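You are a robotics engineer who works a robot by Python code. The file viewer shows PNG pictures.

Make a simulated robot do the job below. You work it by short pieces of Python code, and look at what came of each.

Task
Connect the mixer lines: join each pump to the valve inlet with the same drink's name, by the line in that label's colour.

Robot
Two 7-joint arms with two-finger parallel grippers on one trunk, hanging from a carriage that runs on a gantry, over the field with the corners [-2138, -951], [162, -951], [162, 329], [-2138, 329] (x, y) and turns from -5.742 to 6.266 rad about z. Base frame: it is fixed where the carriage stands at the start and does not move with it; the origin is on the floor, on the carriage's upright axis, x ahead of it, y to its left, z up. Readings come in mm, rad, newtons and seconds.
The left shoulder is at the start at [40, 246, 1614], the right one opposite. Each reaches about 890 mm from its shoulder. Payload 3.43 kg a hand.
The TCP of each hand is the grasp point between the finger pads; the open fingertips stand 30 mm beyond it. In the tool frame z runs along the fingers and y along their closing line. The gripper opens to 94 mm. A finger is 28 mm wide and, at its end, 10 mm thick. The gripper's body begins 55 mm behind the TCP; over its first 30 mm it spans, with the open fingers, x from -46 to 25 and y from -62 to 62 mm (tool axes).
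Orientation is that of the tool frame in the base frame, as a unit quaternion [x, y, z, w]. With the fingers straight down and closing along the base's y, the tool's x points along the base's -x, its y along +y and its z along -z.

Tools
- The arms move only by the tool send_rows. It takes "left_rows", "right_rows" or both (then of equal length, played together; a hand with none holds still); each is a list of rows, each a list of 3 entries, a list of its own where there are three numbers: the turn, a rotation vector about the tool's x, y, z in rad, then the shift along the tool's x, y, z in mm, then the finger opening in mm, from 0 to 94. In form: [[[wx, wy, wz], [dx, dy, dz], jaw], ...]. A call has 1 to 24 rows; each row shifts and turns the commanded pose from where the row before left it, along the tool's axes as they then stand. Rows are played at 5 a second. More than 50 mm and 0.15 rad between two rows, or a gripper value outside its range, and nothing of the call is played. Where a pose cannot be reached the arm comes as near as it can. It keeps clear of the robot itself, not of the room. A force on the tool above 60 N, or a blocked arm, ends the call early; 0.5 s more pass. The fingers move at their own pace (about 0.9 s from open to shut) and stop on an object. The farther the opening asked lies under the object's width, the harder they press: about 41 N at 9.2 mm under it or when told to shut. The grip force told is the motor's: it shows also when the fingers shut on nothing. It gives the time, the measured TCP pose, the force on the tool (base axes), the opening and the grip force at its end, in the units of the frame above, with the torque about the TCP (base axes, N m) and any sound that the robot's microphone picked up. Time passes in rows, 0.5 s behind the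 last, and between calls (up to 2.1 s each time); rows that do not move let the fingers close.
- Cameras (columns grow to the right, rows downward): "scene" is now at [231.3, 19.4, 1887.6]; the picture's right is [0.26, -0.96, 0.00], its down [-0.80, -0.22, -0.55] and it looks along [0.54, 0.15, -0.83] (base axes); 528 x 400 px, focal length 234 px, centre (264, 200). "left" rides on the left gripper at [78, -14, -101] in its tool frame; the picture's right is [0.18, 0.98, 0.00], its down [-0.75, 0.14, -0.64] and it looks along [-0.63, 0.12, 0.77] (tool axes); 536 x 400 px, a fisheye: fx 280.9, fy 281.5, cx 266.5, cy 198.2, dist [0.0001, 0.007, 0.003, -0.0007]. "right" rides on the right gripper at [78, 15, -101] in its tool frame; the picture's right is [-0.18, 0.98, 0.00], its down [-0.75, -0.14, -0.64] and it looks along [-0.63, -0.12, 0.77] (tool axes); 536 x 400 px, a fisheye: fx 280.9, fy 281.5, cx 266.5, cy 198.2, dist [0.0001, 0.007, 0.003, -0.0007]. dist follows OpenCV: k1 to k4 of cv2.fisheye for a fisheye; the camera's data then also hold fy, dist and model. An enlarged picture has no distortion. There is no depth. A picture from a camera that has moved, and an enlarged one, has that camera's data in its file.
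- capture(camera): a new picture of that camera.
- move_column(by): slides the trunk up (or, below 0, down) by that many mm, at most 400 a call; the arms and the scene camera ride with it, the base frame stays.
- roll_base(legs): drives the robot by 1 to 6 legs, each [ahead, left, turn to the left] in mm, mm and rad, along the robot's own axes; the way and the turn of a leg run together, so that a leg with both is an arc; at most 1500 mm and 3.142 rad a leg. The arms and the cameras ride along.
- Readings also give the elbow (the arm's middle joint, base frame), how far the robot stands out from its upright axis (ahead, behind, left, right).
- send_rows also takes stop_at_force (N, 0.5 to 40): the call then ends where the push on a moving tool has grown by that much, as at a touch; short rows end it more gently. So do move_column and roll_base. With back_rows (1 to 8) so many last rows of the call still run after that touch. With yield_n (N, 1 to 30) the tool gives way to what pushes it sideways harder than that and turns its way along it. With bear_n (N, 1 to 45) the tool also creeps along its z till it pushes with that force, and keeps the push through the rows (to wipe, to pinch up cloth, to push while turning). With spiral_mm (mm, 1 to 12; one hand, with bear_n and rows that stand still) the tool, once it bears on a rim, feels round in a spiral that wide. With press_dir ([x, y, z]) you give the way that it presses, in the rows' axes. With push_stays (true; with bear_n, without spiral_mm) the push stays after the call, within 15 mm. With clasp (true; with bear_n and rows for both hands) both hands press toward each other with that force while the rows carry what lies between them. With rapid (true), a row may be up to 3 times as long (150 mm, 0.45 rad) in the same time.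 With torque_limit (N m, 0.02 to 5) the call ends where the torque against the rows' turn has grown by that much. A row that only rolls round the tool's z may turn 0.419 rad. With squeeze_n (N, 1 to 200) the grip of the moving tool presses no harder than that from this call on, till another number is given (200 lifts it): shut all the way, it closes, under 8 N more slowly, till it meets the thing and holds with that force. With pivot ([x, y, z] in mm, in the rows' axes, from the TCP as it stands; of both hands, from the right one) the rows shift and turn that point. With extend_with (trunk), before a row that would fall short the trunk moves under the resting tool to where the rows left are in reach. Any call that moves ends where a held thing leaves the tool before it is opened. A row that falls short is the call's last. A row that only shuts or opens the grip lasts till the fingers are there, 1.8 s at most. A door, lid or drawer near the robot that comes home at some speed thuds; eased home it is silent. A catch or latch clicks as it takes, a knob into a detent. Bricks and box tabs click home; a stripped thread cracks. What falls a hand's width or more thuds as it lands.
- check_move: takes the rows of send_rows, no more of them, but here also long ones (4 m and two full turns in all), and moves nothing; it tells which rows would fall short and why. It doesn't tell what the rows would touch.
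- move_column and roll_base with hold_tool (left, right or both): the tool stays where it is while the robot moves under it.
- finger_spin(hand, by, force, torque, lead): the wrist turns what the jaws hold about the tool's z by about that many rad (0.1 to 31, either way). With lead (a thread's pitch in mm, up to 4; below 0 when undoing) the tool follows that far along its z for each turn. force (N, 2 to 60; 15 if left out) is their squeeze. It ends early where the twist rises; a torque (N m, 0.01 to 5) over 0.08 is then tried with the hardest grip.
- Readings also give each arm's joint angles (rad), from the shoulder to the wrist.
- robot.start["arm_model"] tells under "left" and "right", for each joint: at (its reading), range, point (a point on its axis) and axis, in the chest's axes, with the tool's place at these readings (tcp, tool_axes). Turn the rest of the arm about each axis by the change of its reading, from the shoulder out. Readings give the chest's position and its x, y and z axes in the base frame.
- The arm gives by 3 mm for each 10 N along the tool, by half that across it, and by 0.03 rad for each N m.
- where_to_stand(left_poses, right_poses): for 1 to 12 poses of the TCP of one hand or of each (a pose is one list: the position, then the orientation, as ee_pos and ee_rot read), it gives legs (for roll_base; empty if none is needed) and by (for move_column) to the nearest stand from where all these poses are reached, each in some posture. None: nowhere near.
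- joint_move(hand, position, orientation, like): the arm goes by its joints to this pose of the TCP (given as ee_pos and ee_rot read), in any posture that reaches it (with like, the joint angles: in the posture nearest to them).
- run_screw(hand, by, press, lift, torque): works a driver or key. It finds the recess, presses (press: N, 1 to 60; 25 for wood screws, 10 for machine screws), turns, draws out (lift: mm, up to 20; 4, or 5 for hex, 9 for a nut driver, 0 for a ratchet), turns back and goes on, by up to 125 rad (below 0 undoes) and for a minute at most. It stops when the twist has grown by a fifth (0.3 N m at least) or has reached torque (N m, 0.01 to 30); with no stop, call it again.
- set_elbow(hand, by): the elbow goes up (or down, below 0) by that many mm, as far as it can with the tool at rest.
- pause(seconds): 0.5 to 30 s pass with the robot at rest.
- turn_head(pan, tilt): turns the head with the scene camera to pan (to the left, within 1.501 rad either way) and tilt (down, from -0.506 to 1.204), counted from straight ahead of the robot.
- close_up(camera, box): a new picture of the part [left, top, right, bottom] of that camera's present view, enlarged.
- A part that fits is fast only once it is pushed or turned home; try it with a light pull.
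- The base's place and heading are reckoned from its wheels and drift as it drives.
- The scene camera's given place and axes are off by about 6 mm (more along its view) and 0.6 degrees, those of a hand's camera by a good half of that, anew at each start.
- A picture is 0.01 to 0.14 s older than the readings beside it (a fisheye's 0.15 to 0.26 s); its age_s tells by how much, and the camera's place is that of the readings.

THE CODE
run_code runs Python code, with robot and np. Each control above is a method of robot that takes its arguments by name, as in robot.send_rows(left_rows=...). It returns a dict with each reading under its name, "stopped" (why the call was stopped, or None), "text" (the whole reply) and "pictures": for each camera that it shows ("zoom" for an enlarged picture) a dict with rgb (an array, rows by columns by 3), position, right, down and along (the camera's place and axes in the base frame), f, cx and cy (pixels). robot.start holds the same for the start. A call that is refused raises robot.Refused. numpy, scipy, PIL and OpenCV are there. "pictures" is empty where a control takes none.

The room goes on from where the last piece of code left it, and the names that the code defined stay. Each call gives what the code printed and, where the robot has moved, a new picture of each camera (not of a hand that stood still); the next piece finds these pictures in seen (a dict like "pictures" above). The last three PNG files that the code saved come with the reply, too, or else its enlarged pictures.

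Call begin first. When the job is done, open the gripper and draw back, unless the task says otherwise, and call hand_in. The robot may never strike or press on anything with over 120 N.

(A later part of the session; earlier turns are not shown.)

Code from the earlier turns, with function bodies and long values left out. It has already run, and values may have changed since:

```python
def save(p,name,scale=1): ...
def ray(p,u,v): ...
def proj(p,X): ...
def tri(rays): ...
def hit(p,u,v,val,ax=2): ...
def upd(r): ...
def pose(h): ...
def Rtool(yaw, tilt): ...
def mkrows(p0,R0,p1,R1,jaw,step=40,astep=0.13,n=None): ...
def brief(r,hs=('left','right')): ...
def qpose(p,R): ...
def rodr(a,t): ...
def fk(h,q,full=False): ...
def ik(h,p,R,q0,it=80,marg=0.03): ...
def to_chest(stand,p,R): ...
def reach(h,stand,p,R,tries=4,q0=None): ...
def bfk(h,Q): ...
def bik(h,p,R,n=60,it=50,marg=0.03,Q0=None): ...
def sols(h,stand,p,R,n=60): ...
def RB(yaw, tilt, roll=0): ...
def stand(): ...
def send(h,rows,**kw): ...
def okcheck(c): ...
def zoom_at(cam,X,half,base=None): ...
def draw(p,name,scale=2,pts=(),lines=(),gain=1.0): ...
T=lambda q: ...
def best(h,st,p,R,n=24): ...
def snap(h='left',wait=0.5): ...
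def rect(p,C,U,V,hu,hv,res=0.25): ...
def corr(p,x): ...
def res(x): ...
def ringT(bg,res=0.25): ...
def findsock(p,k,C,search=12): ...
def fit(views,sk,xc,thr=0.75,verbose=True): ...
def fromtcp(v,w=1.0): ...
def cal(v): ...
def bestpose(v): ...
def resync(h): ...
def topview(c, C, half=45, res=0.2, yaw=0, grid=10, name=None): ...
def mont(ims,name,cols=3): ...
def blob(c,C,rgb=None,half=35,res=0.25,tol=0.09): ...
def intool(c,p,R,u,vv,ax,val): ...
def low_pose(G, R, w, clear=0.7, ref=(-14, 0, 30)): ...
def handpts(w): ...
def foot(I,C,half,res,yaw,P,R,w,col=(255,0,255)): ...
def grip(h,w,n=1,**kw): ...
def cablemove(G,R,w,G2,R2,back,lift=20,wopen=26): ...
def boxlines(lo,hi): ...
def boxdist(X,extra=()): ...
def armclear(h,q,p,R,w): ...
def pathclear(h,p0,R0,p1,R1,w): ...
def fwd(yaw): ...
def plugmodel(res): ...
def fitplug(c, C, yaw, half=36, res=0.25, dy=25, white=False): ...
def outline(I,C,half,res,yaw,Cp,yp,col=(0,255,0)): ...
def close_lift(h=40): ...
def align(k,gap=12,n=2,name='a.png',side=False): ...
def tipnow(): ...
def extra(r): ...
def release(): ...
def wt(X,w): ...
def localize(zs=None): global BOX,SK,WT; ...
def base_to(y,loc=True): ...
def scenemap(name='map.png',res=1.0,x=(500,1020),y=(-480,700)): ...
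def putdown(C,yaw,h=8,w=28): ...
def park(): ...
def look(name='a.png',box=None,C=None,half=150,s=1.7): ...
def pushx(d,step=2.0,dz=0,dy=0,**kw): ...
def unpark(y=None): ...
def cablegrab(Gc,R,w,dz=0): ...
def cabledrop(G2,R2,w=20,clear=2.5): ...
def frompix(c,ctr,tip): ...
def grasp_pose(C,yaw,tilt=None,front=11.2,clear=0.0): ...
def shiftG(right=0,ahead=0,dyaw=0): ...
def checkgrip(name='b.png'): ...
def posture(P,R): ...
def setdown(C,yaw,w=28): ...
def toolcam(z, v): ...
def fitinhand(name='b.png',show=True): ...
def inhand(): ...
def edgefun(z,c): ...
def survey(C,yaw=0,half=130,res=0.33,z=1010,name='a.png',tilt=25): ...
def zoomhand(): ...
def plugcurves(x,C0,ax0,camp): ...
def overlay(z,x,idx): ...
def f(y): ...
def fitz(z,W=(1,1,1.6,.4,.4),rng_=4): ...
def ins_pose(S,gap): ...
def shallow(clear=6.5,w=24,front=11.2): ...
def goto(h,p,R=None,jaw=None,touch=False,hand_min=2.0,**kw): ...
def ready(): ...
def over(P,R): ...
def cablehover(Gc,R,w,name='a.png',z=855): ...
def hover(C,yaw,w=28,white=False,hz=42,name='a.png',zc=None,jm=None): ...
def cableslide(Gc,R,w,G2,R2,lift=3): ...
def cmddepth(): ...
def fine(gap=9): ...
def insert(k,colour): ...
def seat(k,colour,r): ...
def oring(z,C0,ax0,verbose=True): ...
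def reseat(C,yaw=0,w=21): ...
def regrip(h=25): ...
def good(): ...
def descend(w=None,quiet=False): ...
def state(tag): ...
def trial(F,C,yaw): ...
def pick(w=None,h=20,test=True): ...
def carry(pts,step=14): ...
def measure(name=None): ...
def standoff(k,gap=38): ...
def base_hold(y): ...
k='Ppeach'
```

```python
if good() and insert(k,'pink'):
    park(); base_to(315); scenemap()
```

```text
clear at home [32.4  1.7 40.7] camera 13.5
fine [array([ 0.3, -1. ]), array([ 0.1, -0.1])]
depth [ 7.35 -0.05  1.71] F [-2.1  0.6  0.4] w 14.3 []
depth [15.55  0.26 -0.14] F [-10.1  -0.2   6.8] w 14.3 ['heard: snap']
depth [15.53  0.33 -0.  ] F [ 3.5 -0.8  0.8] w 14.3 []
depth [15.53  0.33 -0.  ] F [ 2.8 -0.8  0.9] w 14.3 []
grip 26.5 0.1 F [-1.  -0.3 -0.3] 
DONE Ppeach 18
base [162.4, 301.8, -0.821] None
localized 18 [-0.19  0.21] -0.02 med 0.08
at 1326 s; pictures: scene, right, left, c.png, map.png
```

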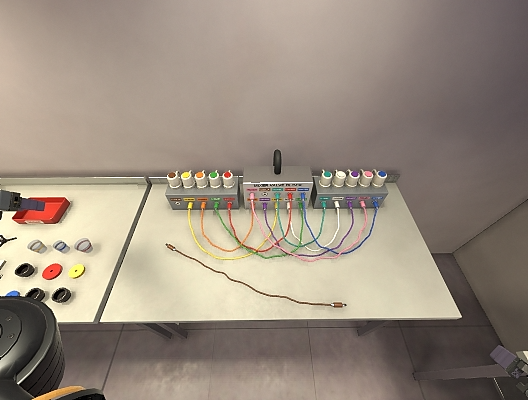

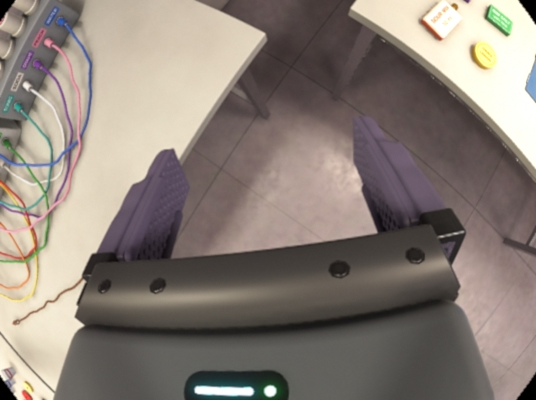

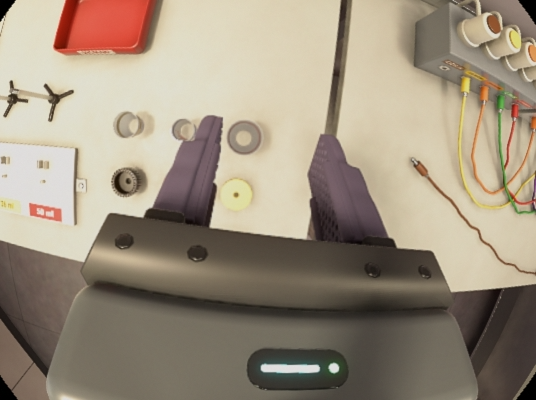

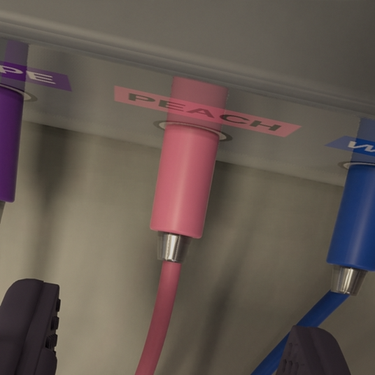

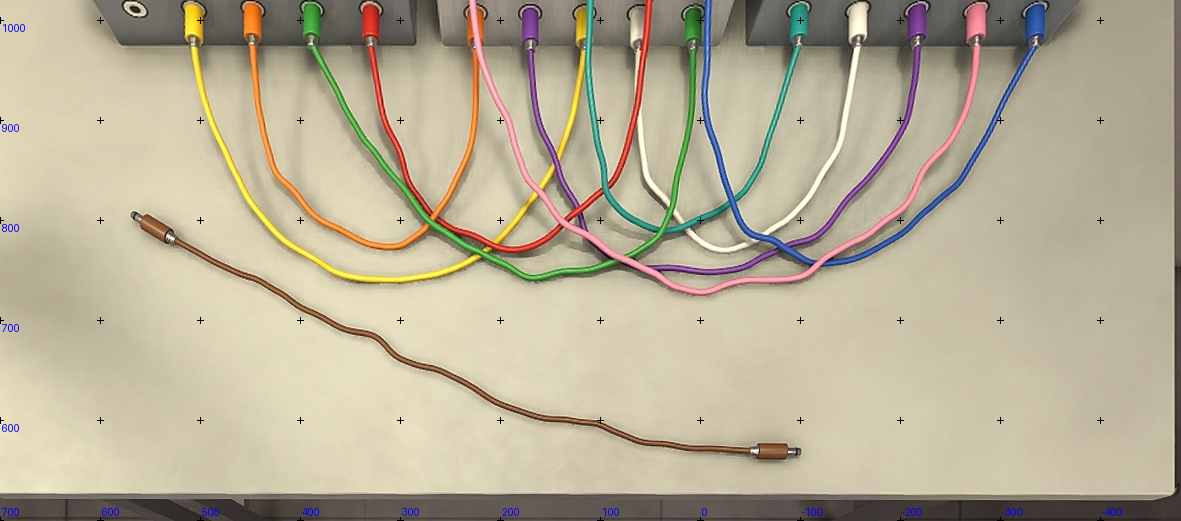

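```python
hover([793,545],58,w=28)
```

```text
posture [1.454, 1.246, -1.686, 1.744, -1.3, -0.264, -0.274]
plug [790.74 542.74 858.8 ] 59.0 score 5.09 [1.049, 1.511, -1.854, 1.646, -0.84, -0.26, 0.367]
at 1333 s; pictures: scene, left, a.png
```

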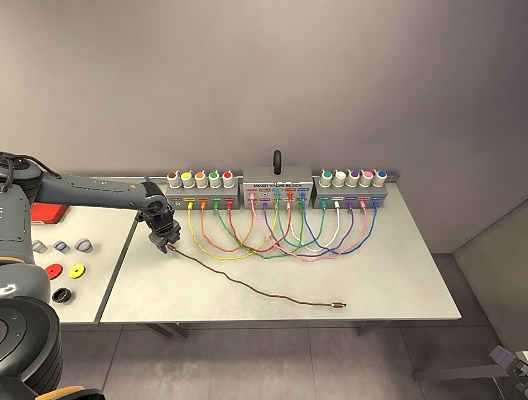

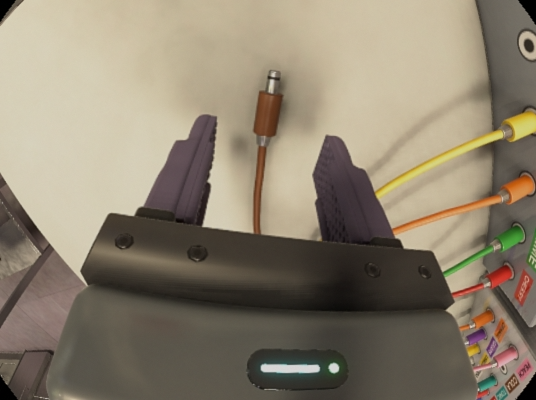

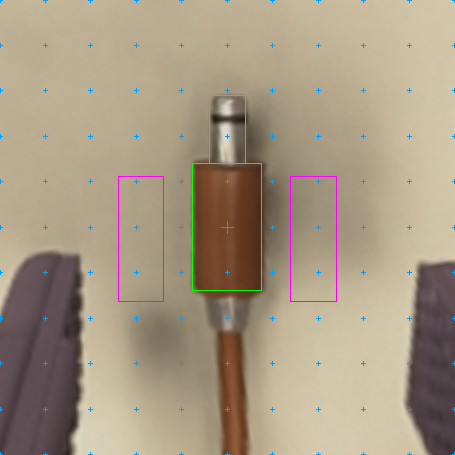

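```python
k='Pcola'
pick(28)
carry([([800,560,925],45),([850,565,940],18),([882,547,940],0)])
standoff(k,gap=37)
```

```text
at grasp: err [-0.61 -0.83 -0.13] F [-0.6  0.2  0.2]
grip 14.4 40.7 F [ 1.   0.8 -0.5] 
   shut w 14.3 g 42 pitch 0.5 along -1.1 side 0.27
   tested w 14.3 g 41 pitch 0.6 along -1.1 side 0.24
   carry w 14.3 g 41 pitch 0.5 along -1.1 side 0.24
   carry w 14.3 g 41 pitch 0.6 along -1.1 side 0.18
   carry w 14.3 g 41 pitch 0.5 along -1.1 side 0.16
ring: pitch 0.5 along -1.1 side 0.2 width 7.9 thick 1.99 resid 0.008
socket not clear (0.7, array([-0.23,  0.24]))
ring: pitch 0.5 along -1.1 side 0.2 width 8.0 thick 1.99 resid 0.008
tilt 10.3
at 1350 s; pictures: scene, left, c.png
```

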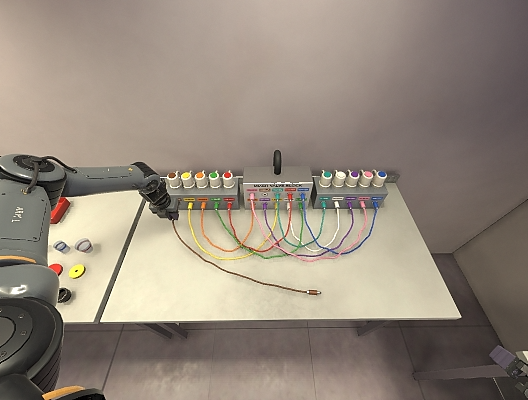

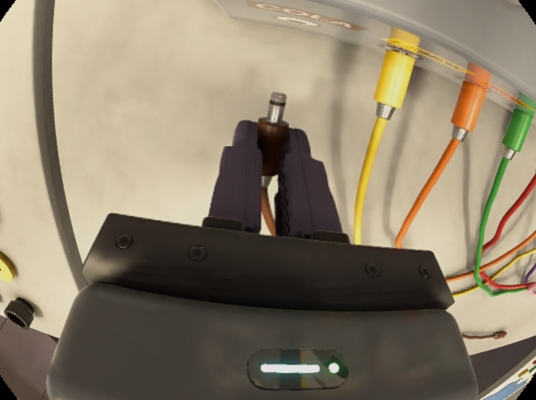

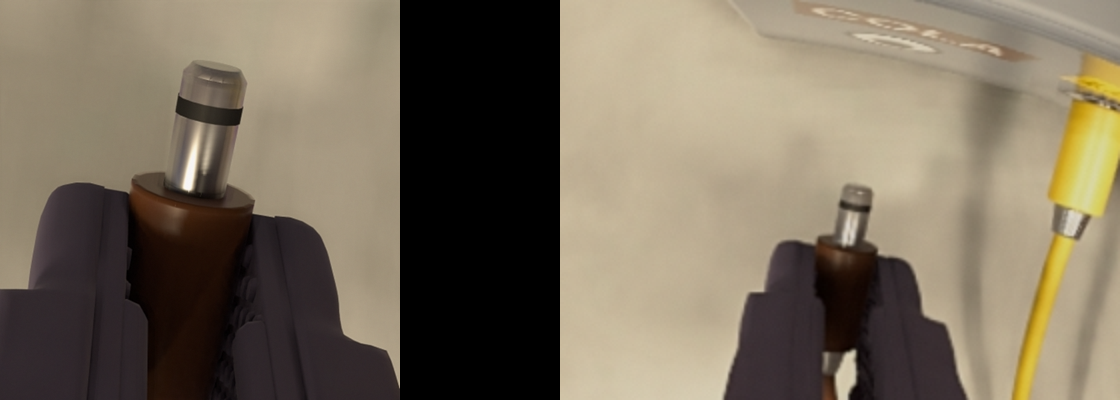

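```python
if good() and insert(k,'brown'):
    park(); base_to(0); scenemap()
```

```text
clear at home [32.6  2.  41.3] camera 13.8
fine [array([ 0.3, -0.7]), array([ 1. , -0.6]), array([-0.7,  0.5])]
depth [ 4.72  0.03 -0.68] F [0.2 0.5 0.9] w 14.3 ['stopped in row 8 (left hand): the force on the tool changed ']
depth [ 7.58 -0.76  0.5 ] F [-2.2 -2.8  0. ] w 14.3 []
depth [12.99  0.01  0.45] F [-10.2  -1.4   4.7] w 14.3 []
depth [13.04  0.19  0.48] F [-8.7 -2.2  2.6] w 14.3 []
depth [15.49  0.29 -0.75] F [-11.7  -2.3   5.2] w 14.3 ['heard: snap']
depth [15.42  0.42 -0.68] F [ 5.3 -0.2 -4.6] w 14.3 []
depth [15.52  0.42 -0.68] F [ 4.7 -0.5 -4.4] w 14.3 []
grip 27.5 0.0 F [0.1 0.2 0.3] 
DONE Pcola 19
base [158.3, -2.0, -0.813] None
localized 19 [ 0.02 -0.25] -0.0 med 0.06
at 1373 s; pictures: scene, right, left, c.png, map.png
```

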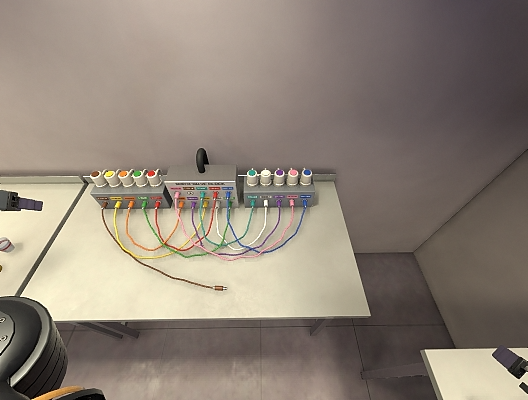

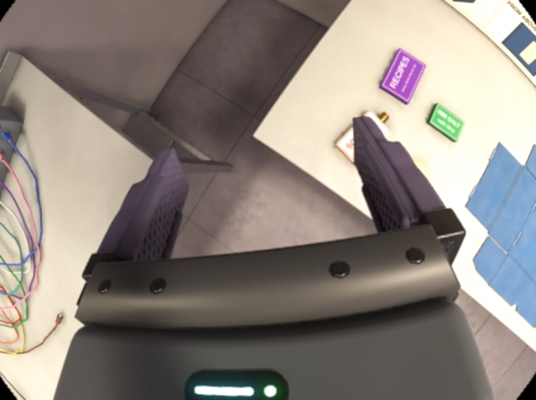

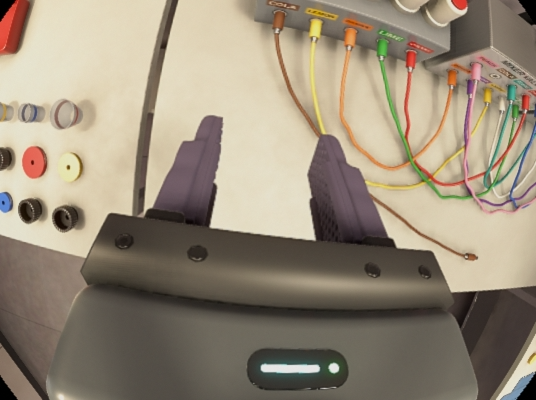

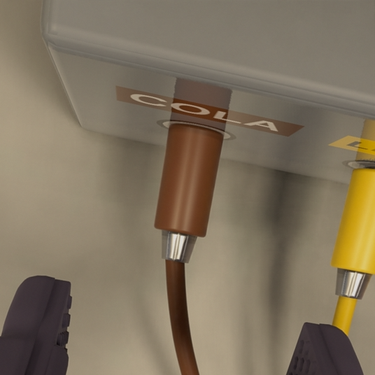

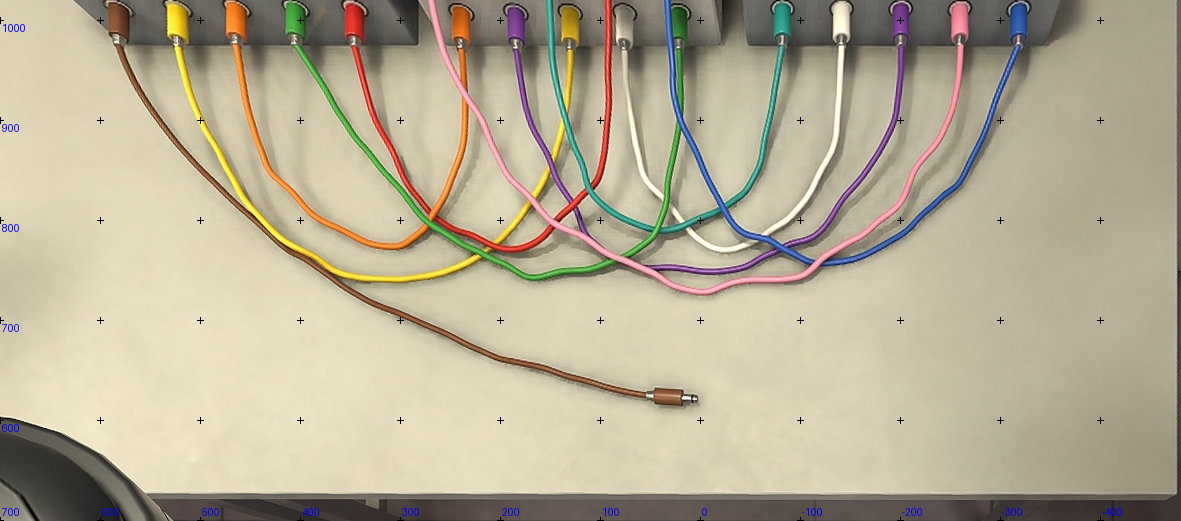

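```python
hover([623,31],-95,w=28)
```

```text
posture [1.253, 1.25, -1.414, 1.714, -1.379, -0.302, -0.316]
plug [622.39  30.93 858.8 ] -93.7 score 5.13 [0.812, 1.435, -1.653, 2.049, -0.637, -0.358, -2.039]
at 1381 s; pictures: scene, left, a.png
```

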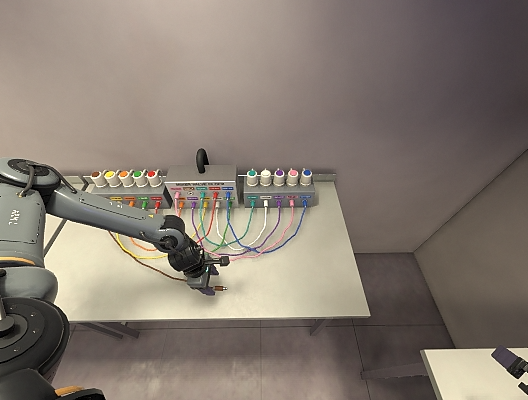

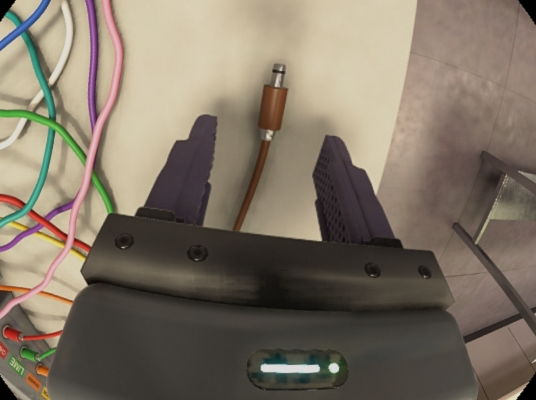

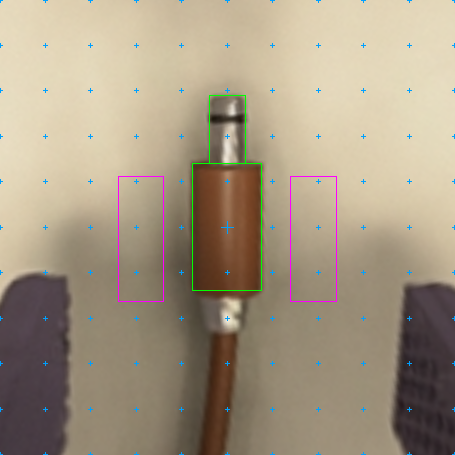

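```python
k='Vcola'
pick(28)
carry([([650,68,935],-84),([725,105,990],-58),([810,145,1012],-30),([865,165,1008],-10),([885,171,995],0)])
standoff(k,gap=37)
look('b.png',C=[880,200,930],s=1.5,half=80)
```

```text
at grasp: err [-0.96  0.12 -0.1 ] F [-0.4  0.1  0.1]
grip 14.2 40.8 F [-0.1 -0.1 -0.4] 
   shut w 14.2 g 41 pitch 0.2 along 0.5 side 0.34
   tested w 14.1 g 41 pitch 0.2 along 0.5 side 0.34
   carry w 14.1 g 42 pitch 0.1 along 0.5 side 0.34
   carry w 14.2 g 41 pitch 0.1 along 0.5 side 0.37
   carry w 14.2 g 41 pitch 0.1 along 0.5 side 0.29
   carry w 14.2 g 42 pitch -0.1 along 0.5 side 0.38
   carry w 14.2 g 41 pitch -0.1 along 0.5 side 0.43
ring: pitch -0.1 along 0.5 side 0.4 width 7.9 thick 1.99 resid 0.007
socket not clear (0.64, array([0.25, 1.  ]))
ring: pitch -0.1 along 0.5 side 0.4 width 7.8 thick 1.99 resid 0.006
tilt 10.9
at 1399 s; pictures: scene, left, c.png, b.png
```

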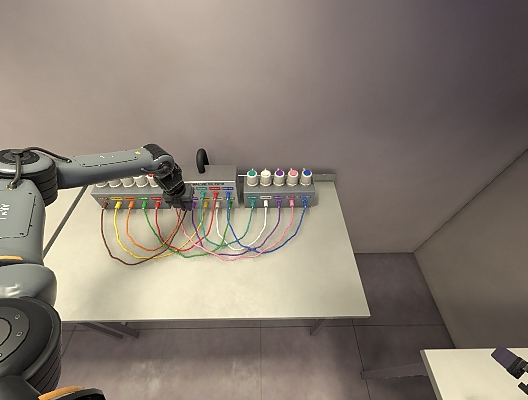

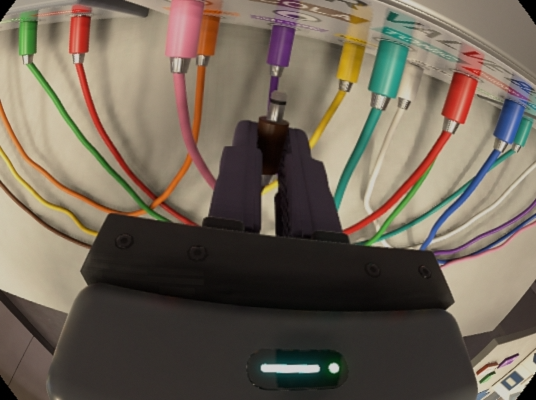

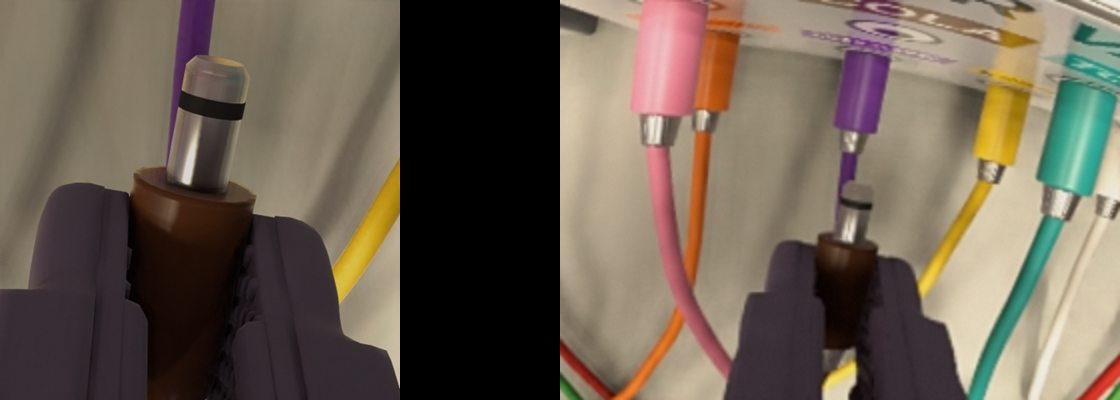

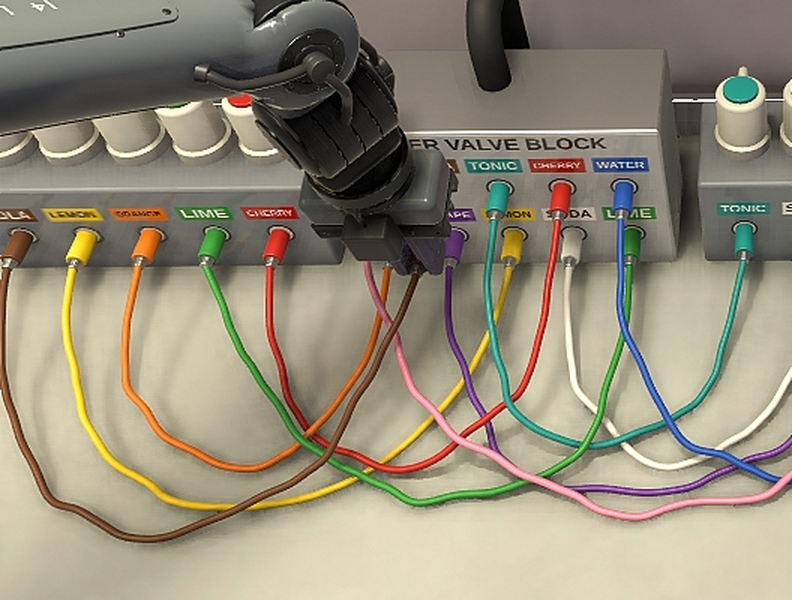

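```python
if good() and insert(k,'brown'):
    park(); base_to(100); scenemap()
```

```text
clear at home [51.4  3.2 98.6] camera 23.5
fine [array([ 0.9, -0.9]), array([-0.4,  0.7]), array([0.4, 0.5])]
depth [ 3.31  0.   -0.21] F [0.2 0.5 0.2] w 14.1 ['stopped in row 8 (left hand): the force on the tool changed ']
depth [ 9.11 -0.77  0.59] F [-2.1 -0.5  2.9] w 14.1 []
depth [16.26 -0.16 -0.03] F [-9.  -2.1  4.1] w 14.1 ['heard: snap']
depth [16.36 -0.16  0.07] F [-12.   -2.3   3.2] w 14.1 []
depth [16.31 -0.12  0.05] F [ 5.4 -1.  -5.1] w 14.1 []
depth [16.26 -0.05  0.08] F [ 0.8 -0.3 -1.7] w 14.1 []
grip 27.5 0.0 F [ 0.6 -0.2 -0.4] 
DONE Vcola 20
base [159.2, 97.9, -0.814] None
localized 18 [ 0.  -0.1] 0.0 med 0.06
at 1420 s; pictures: scene, right, left, c.png, map.png
```

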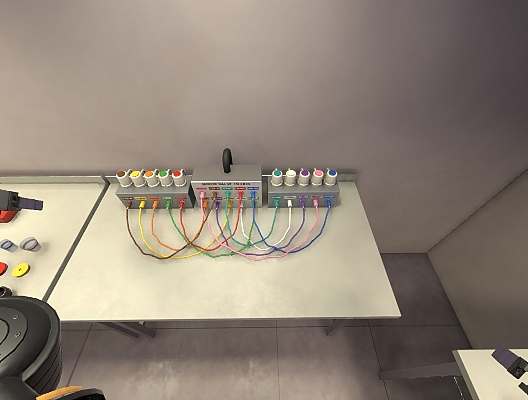

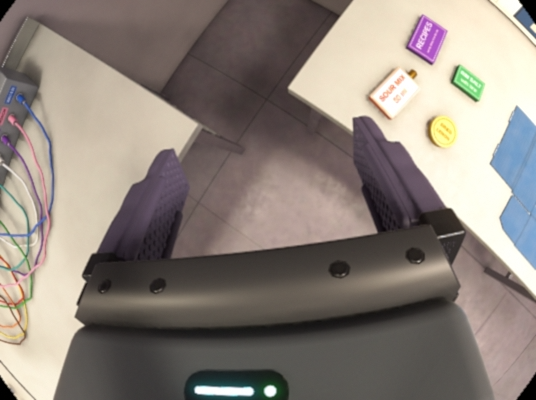

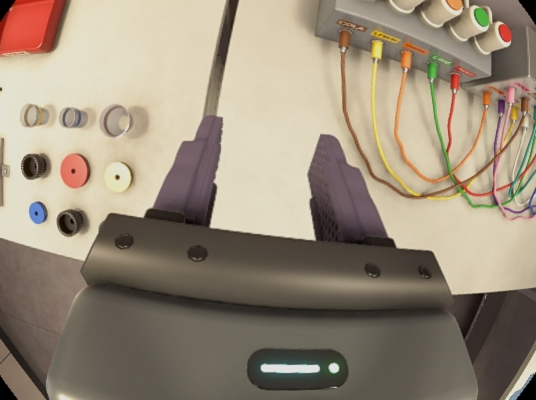

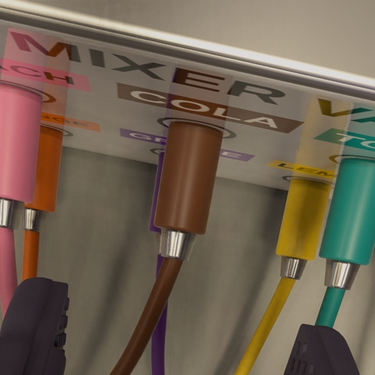

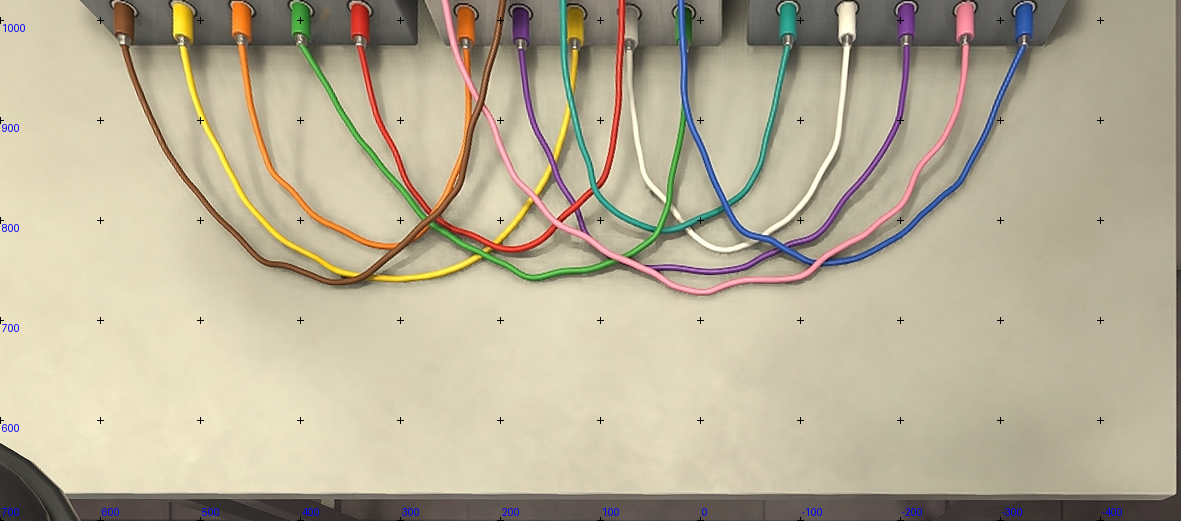

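```python
robot.pause(seconds=3)
for nm,X,h in (('z1.png',[977,433,905],42),('z2.png',[977,119,935],40),('z3.png',[977,-196,905],42)):
    save(zoom_at('scene',np.array(X),h),nm,2)
```

```text
at 1423 s; pictures: scene, z1.png, z2.png, z3.png
```

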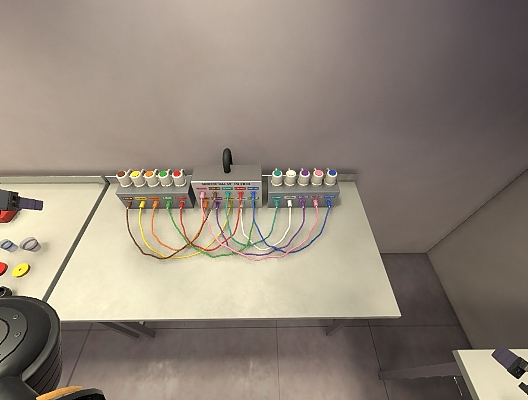

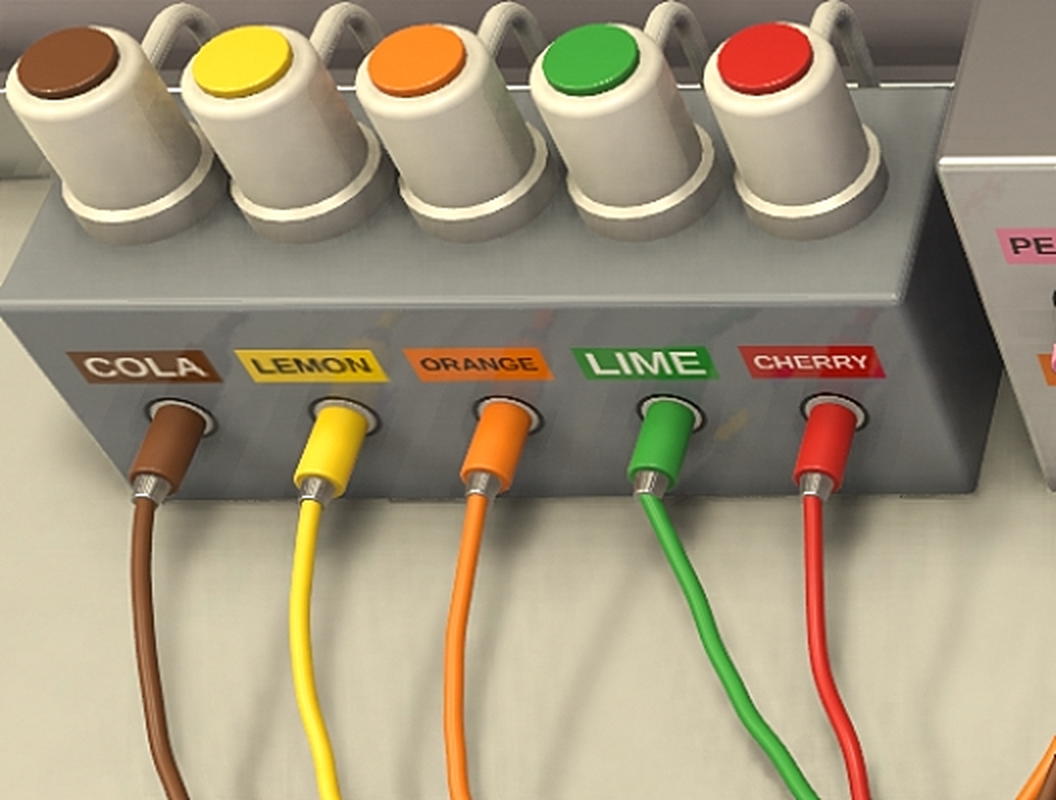

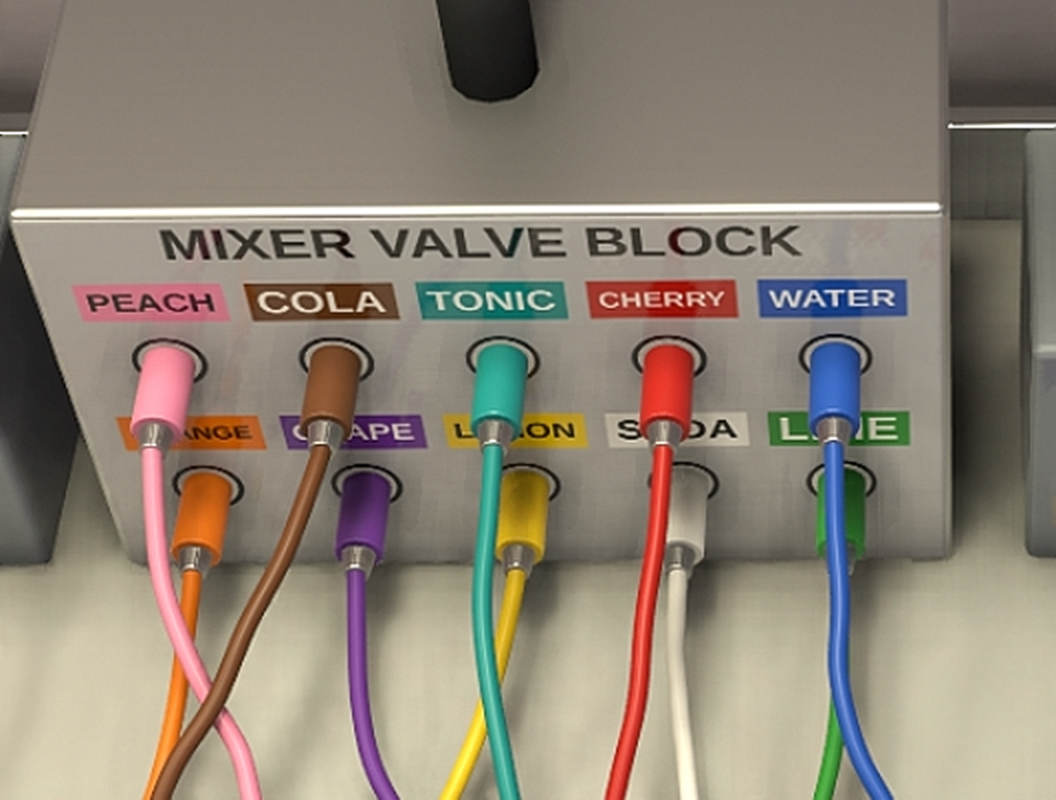

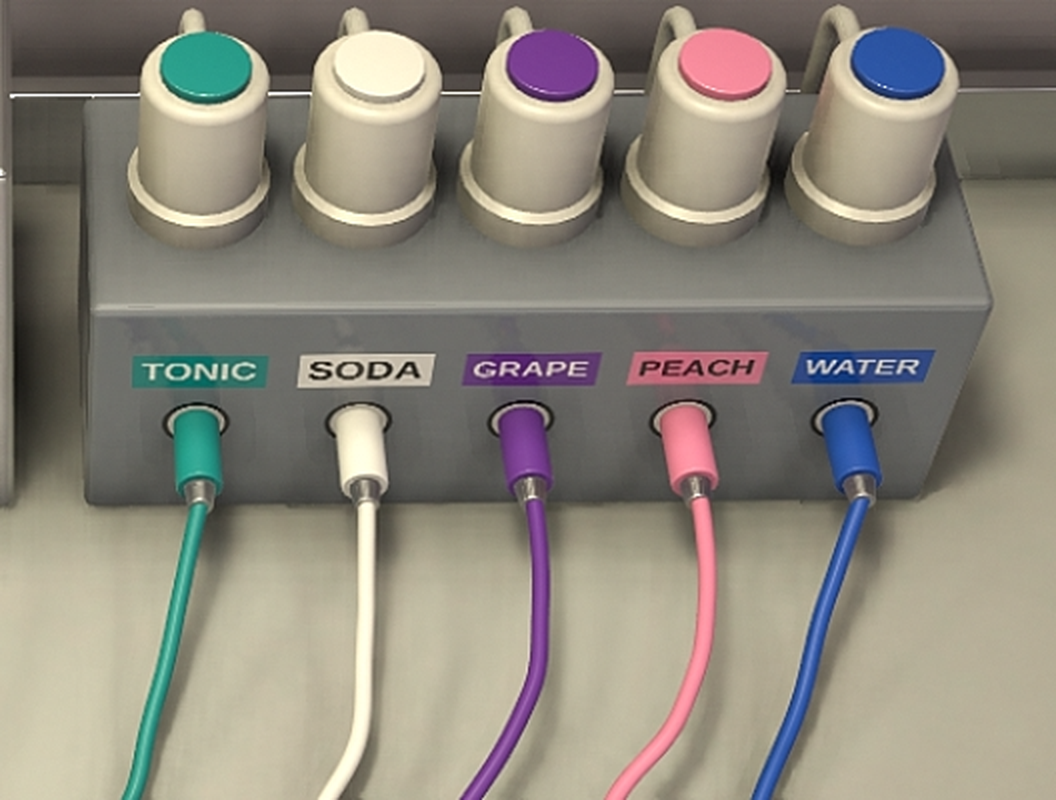

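```python
r=grip('left',90,n=5,squeeze_n=200)
r=robot.pause(seconds=1)
print(r['text'][:1500])
```

```text
grip 90.5 0.0 F [ 0.1 -0.4  0.2] 
time_s: 1425.9
left_ee_pos: [760.0, 660.7, 1169.3]
left_ee_rot: [0.965, 0.002, 0.261, 0.0]
left_contact_force: [0.4, 1.0, 0.1]
left_mean force: [0.08, 0.02, -0.02]
left_torque: [0.0, 0.0, -0.03]
left_gripper_width: 90.5
left_grasp_force: 0.1
left_joint angles: [1.04, 2.463, -1.822, 1.627, -0.393, 0.297, -1.337]
left_elbow: [388.1, 560.8, 1540.7]
right_ee_pos: [346.1, -492.3, 1190.1]
right_ee_rot: [0.875, -0.379, 0.275, 0.118]
right_contact_force: [-0.6, -0.4, 0.0]
right_mean force: [0.08, 0.1, 0.2]
right_torque: [0.0, 0.0, 0.01]
right_gripper_width: 94.1
right_grasp_force: 0.0
right_joint angles: [1.4, 0.981, -1.358, 1.958, -1.283, -0.55, -0.717]
right_elbow: [-36.8, -433.5, 1393.2]
trunk travel left (down, up): [-574.0, 207.0]
robot x, y, heading: [159.2, 98.3, -0.814]
stands out: [589.0, 258.0, 880.0, 585.0]
chest position: [157.7, 99.5, 1419.4]
chest axes: [[0.6871, -0.7266, 0.0], [0.7266, 0.6871, 0.0], [0.0, 0.0, 1.0]]
head pan, tilt: [0.801, 0.902]
stops so far: 1, the hardest at 77 N
at 1426 s; pictures: scene, left
```

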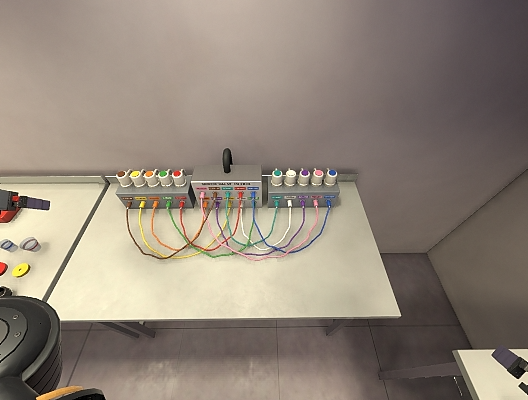

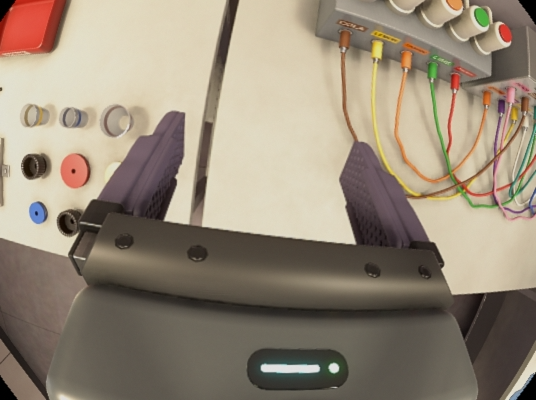

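Request:
hand_in()

```text
Handed in.
```

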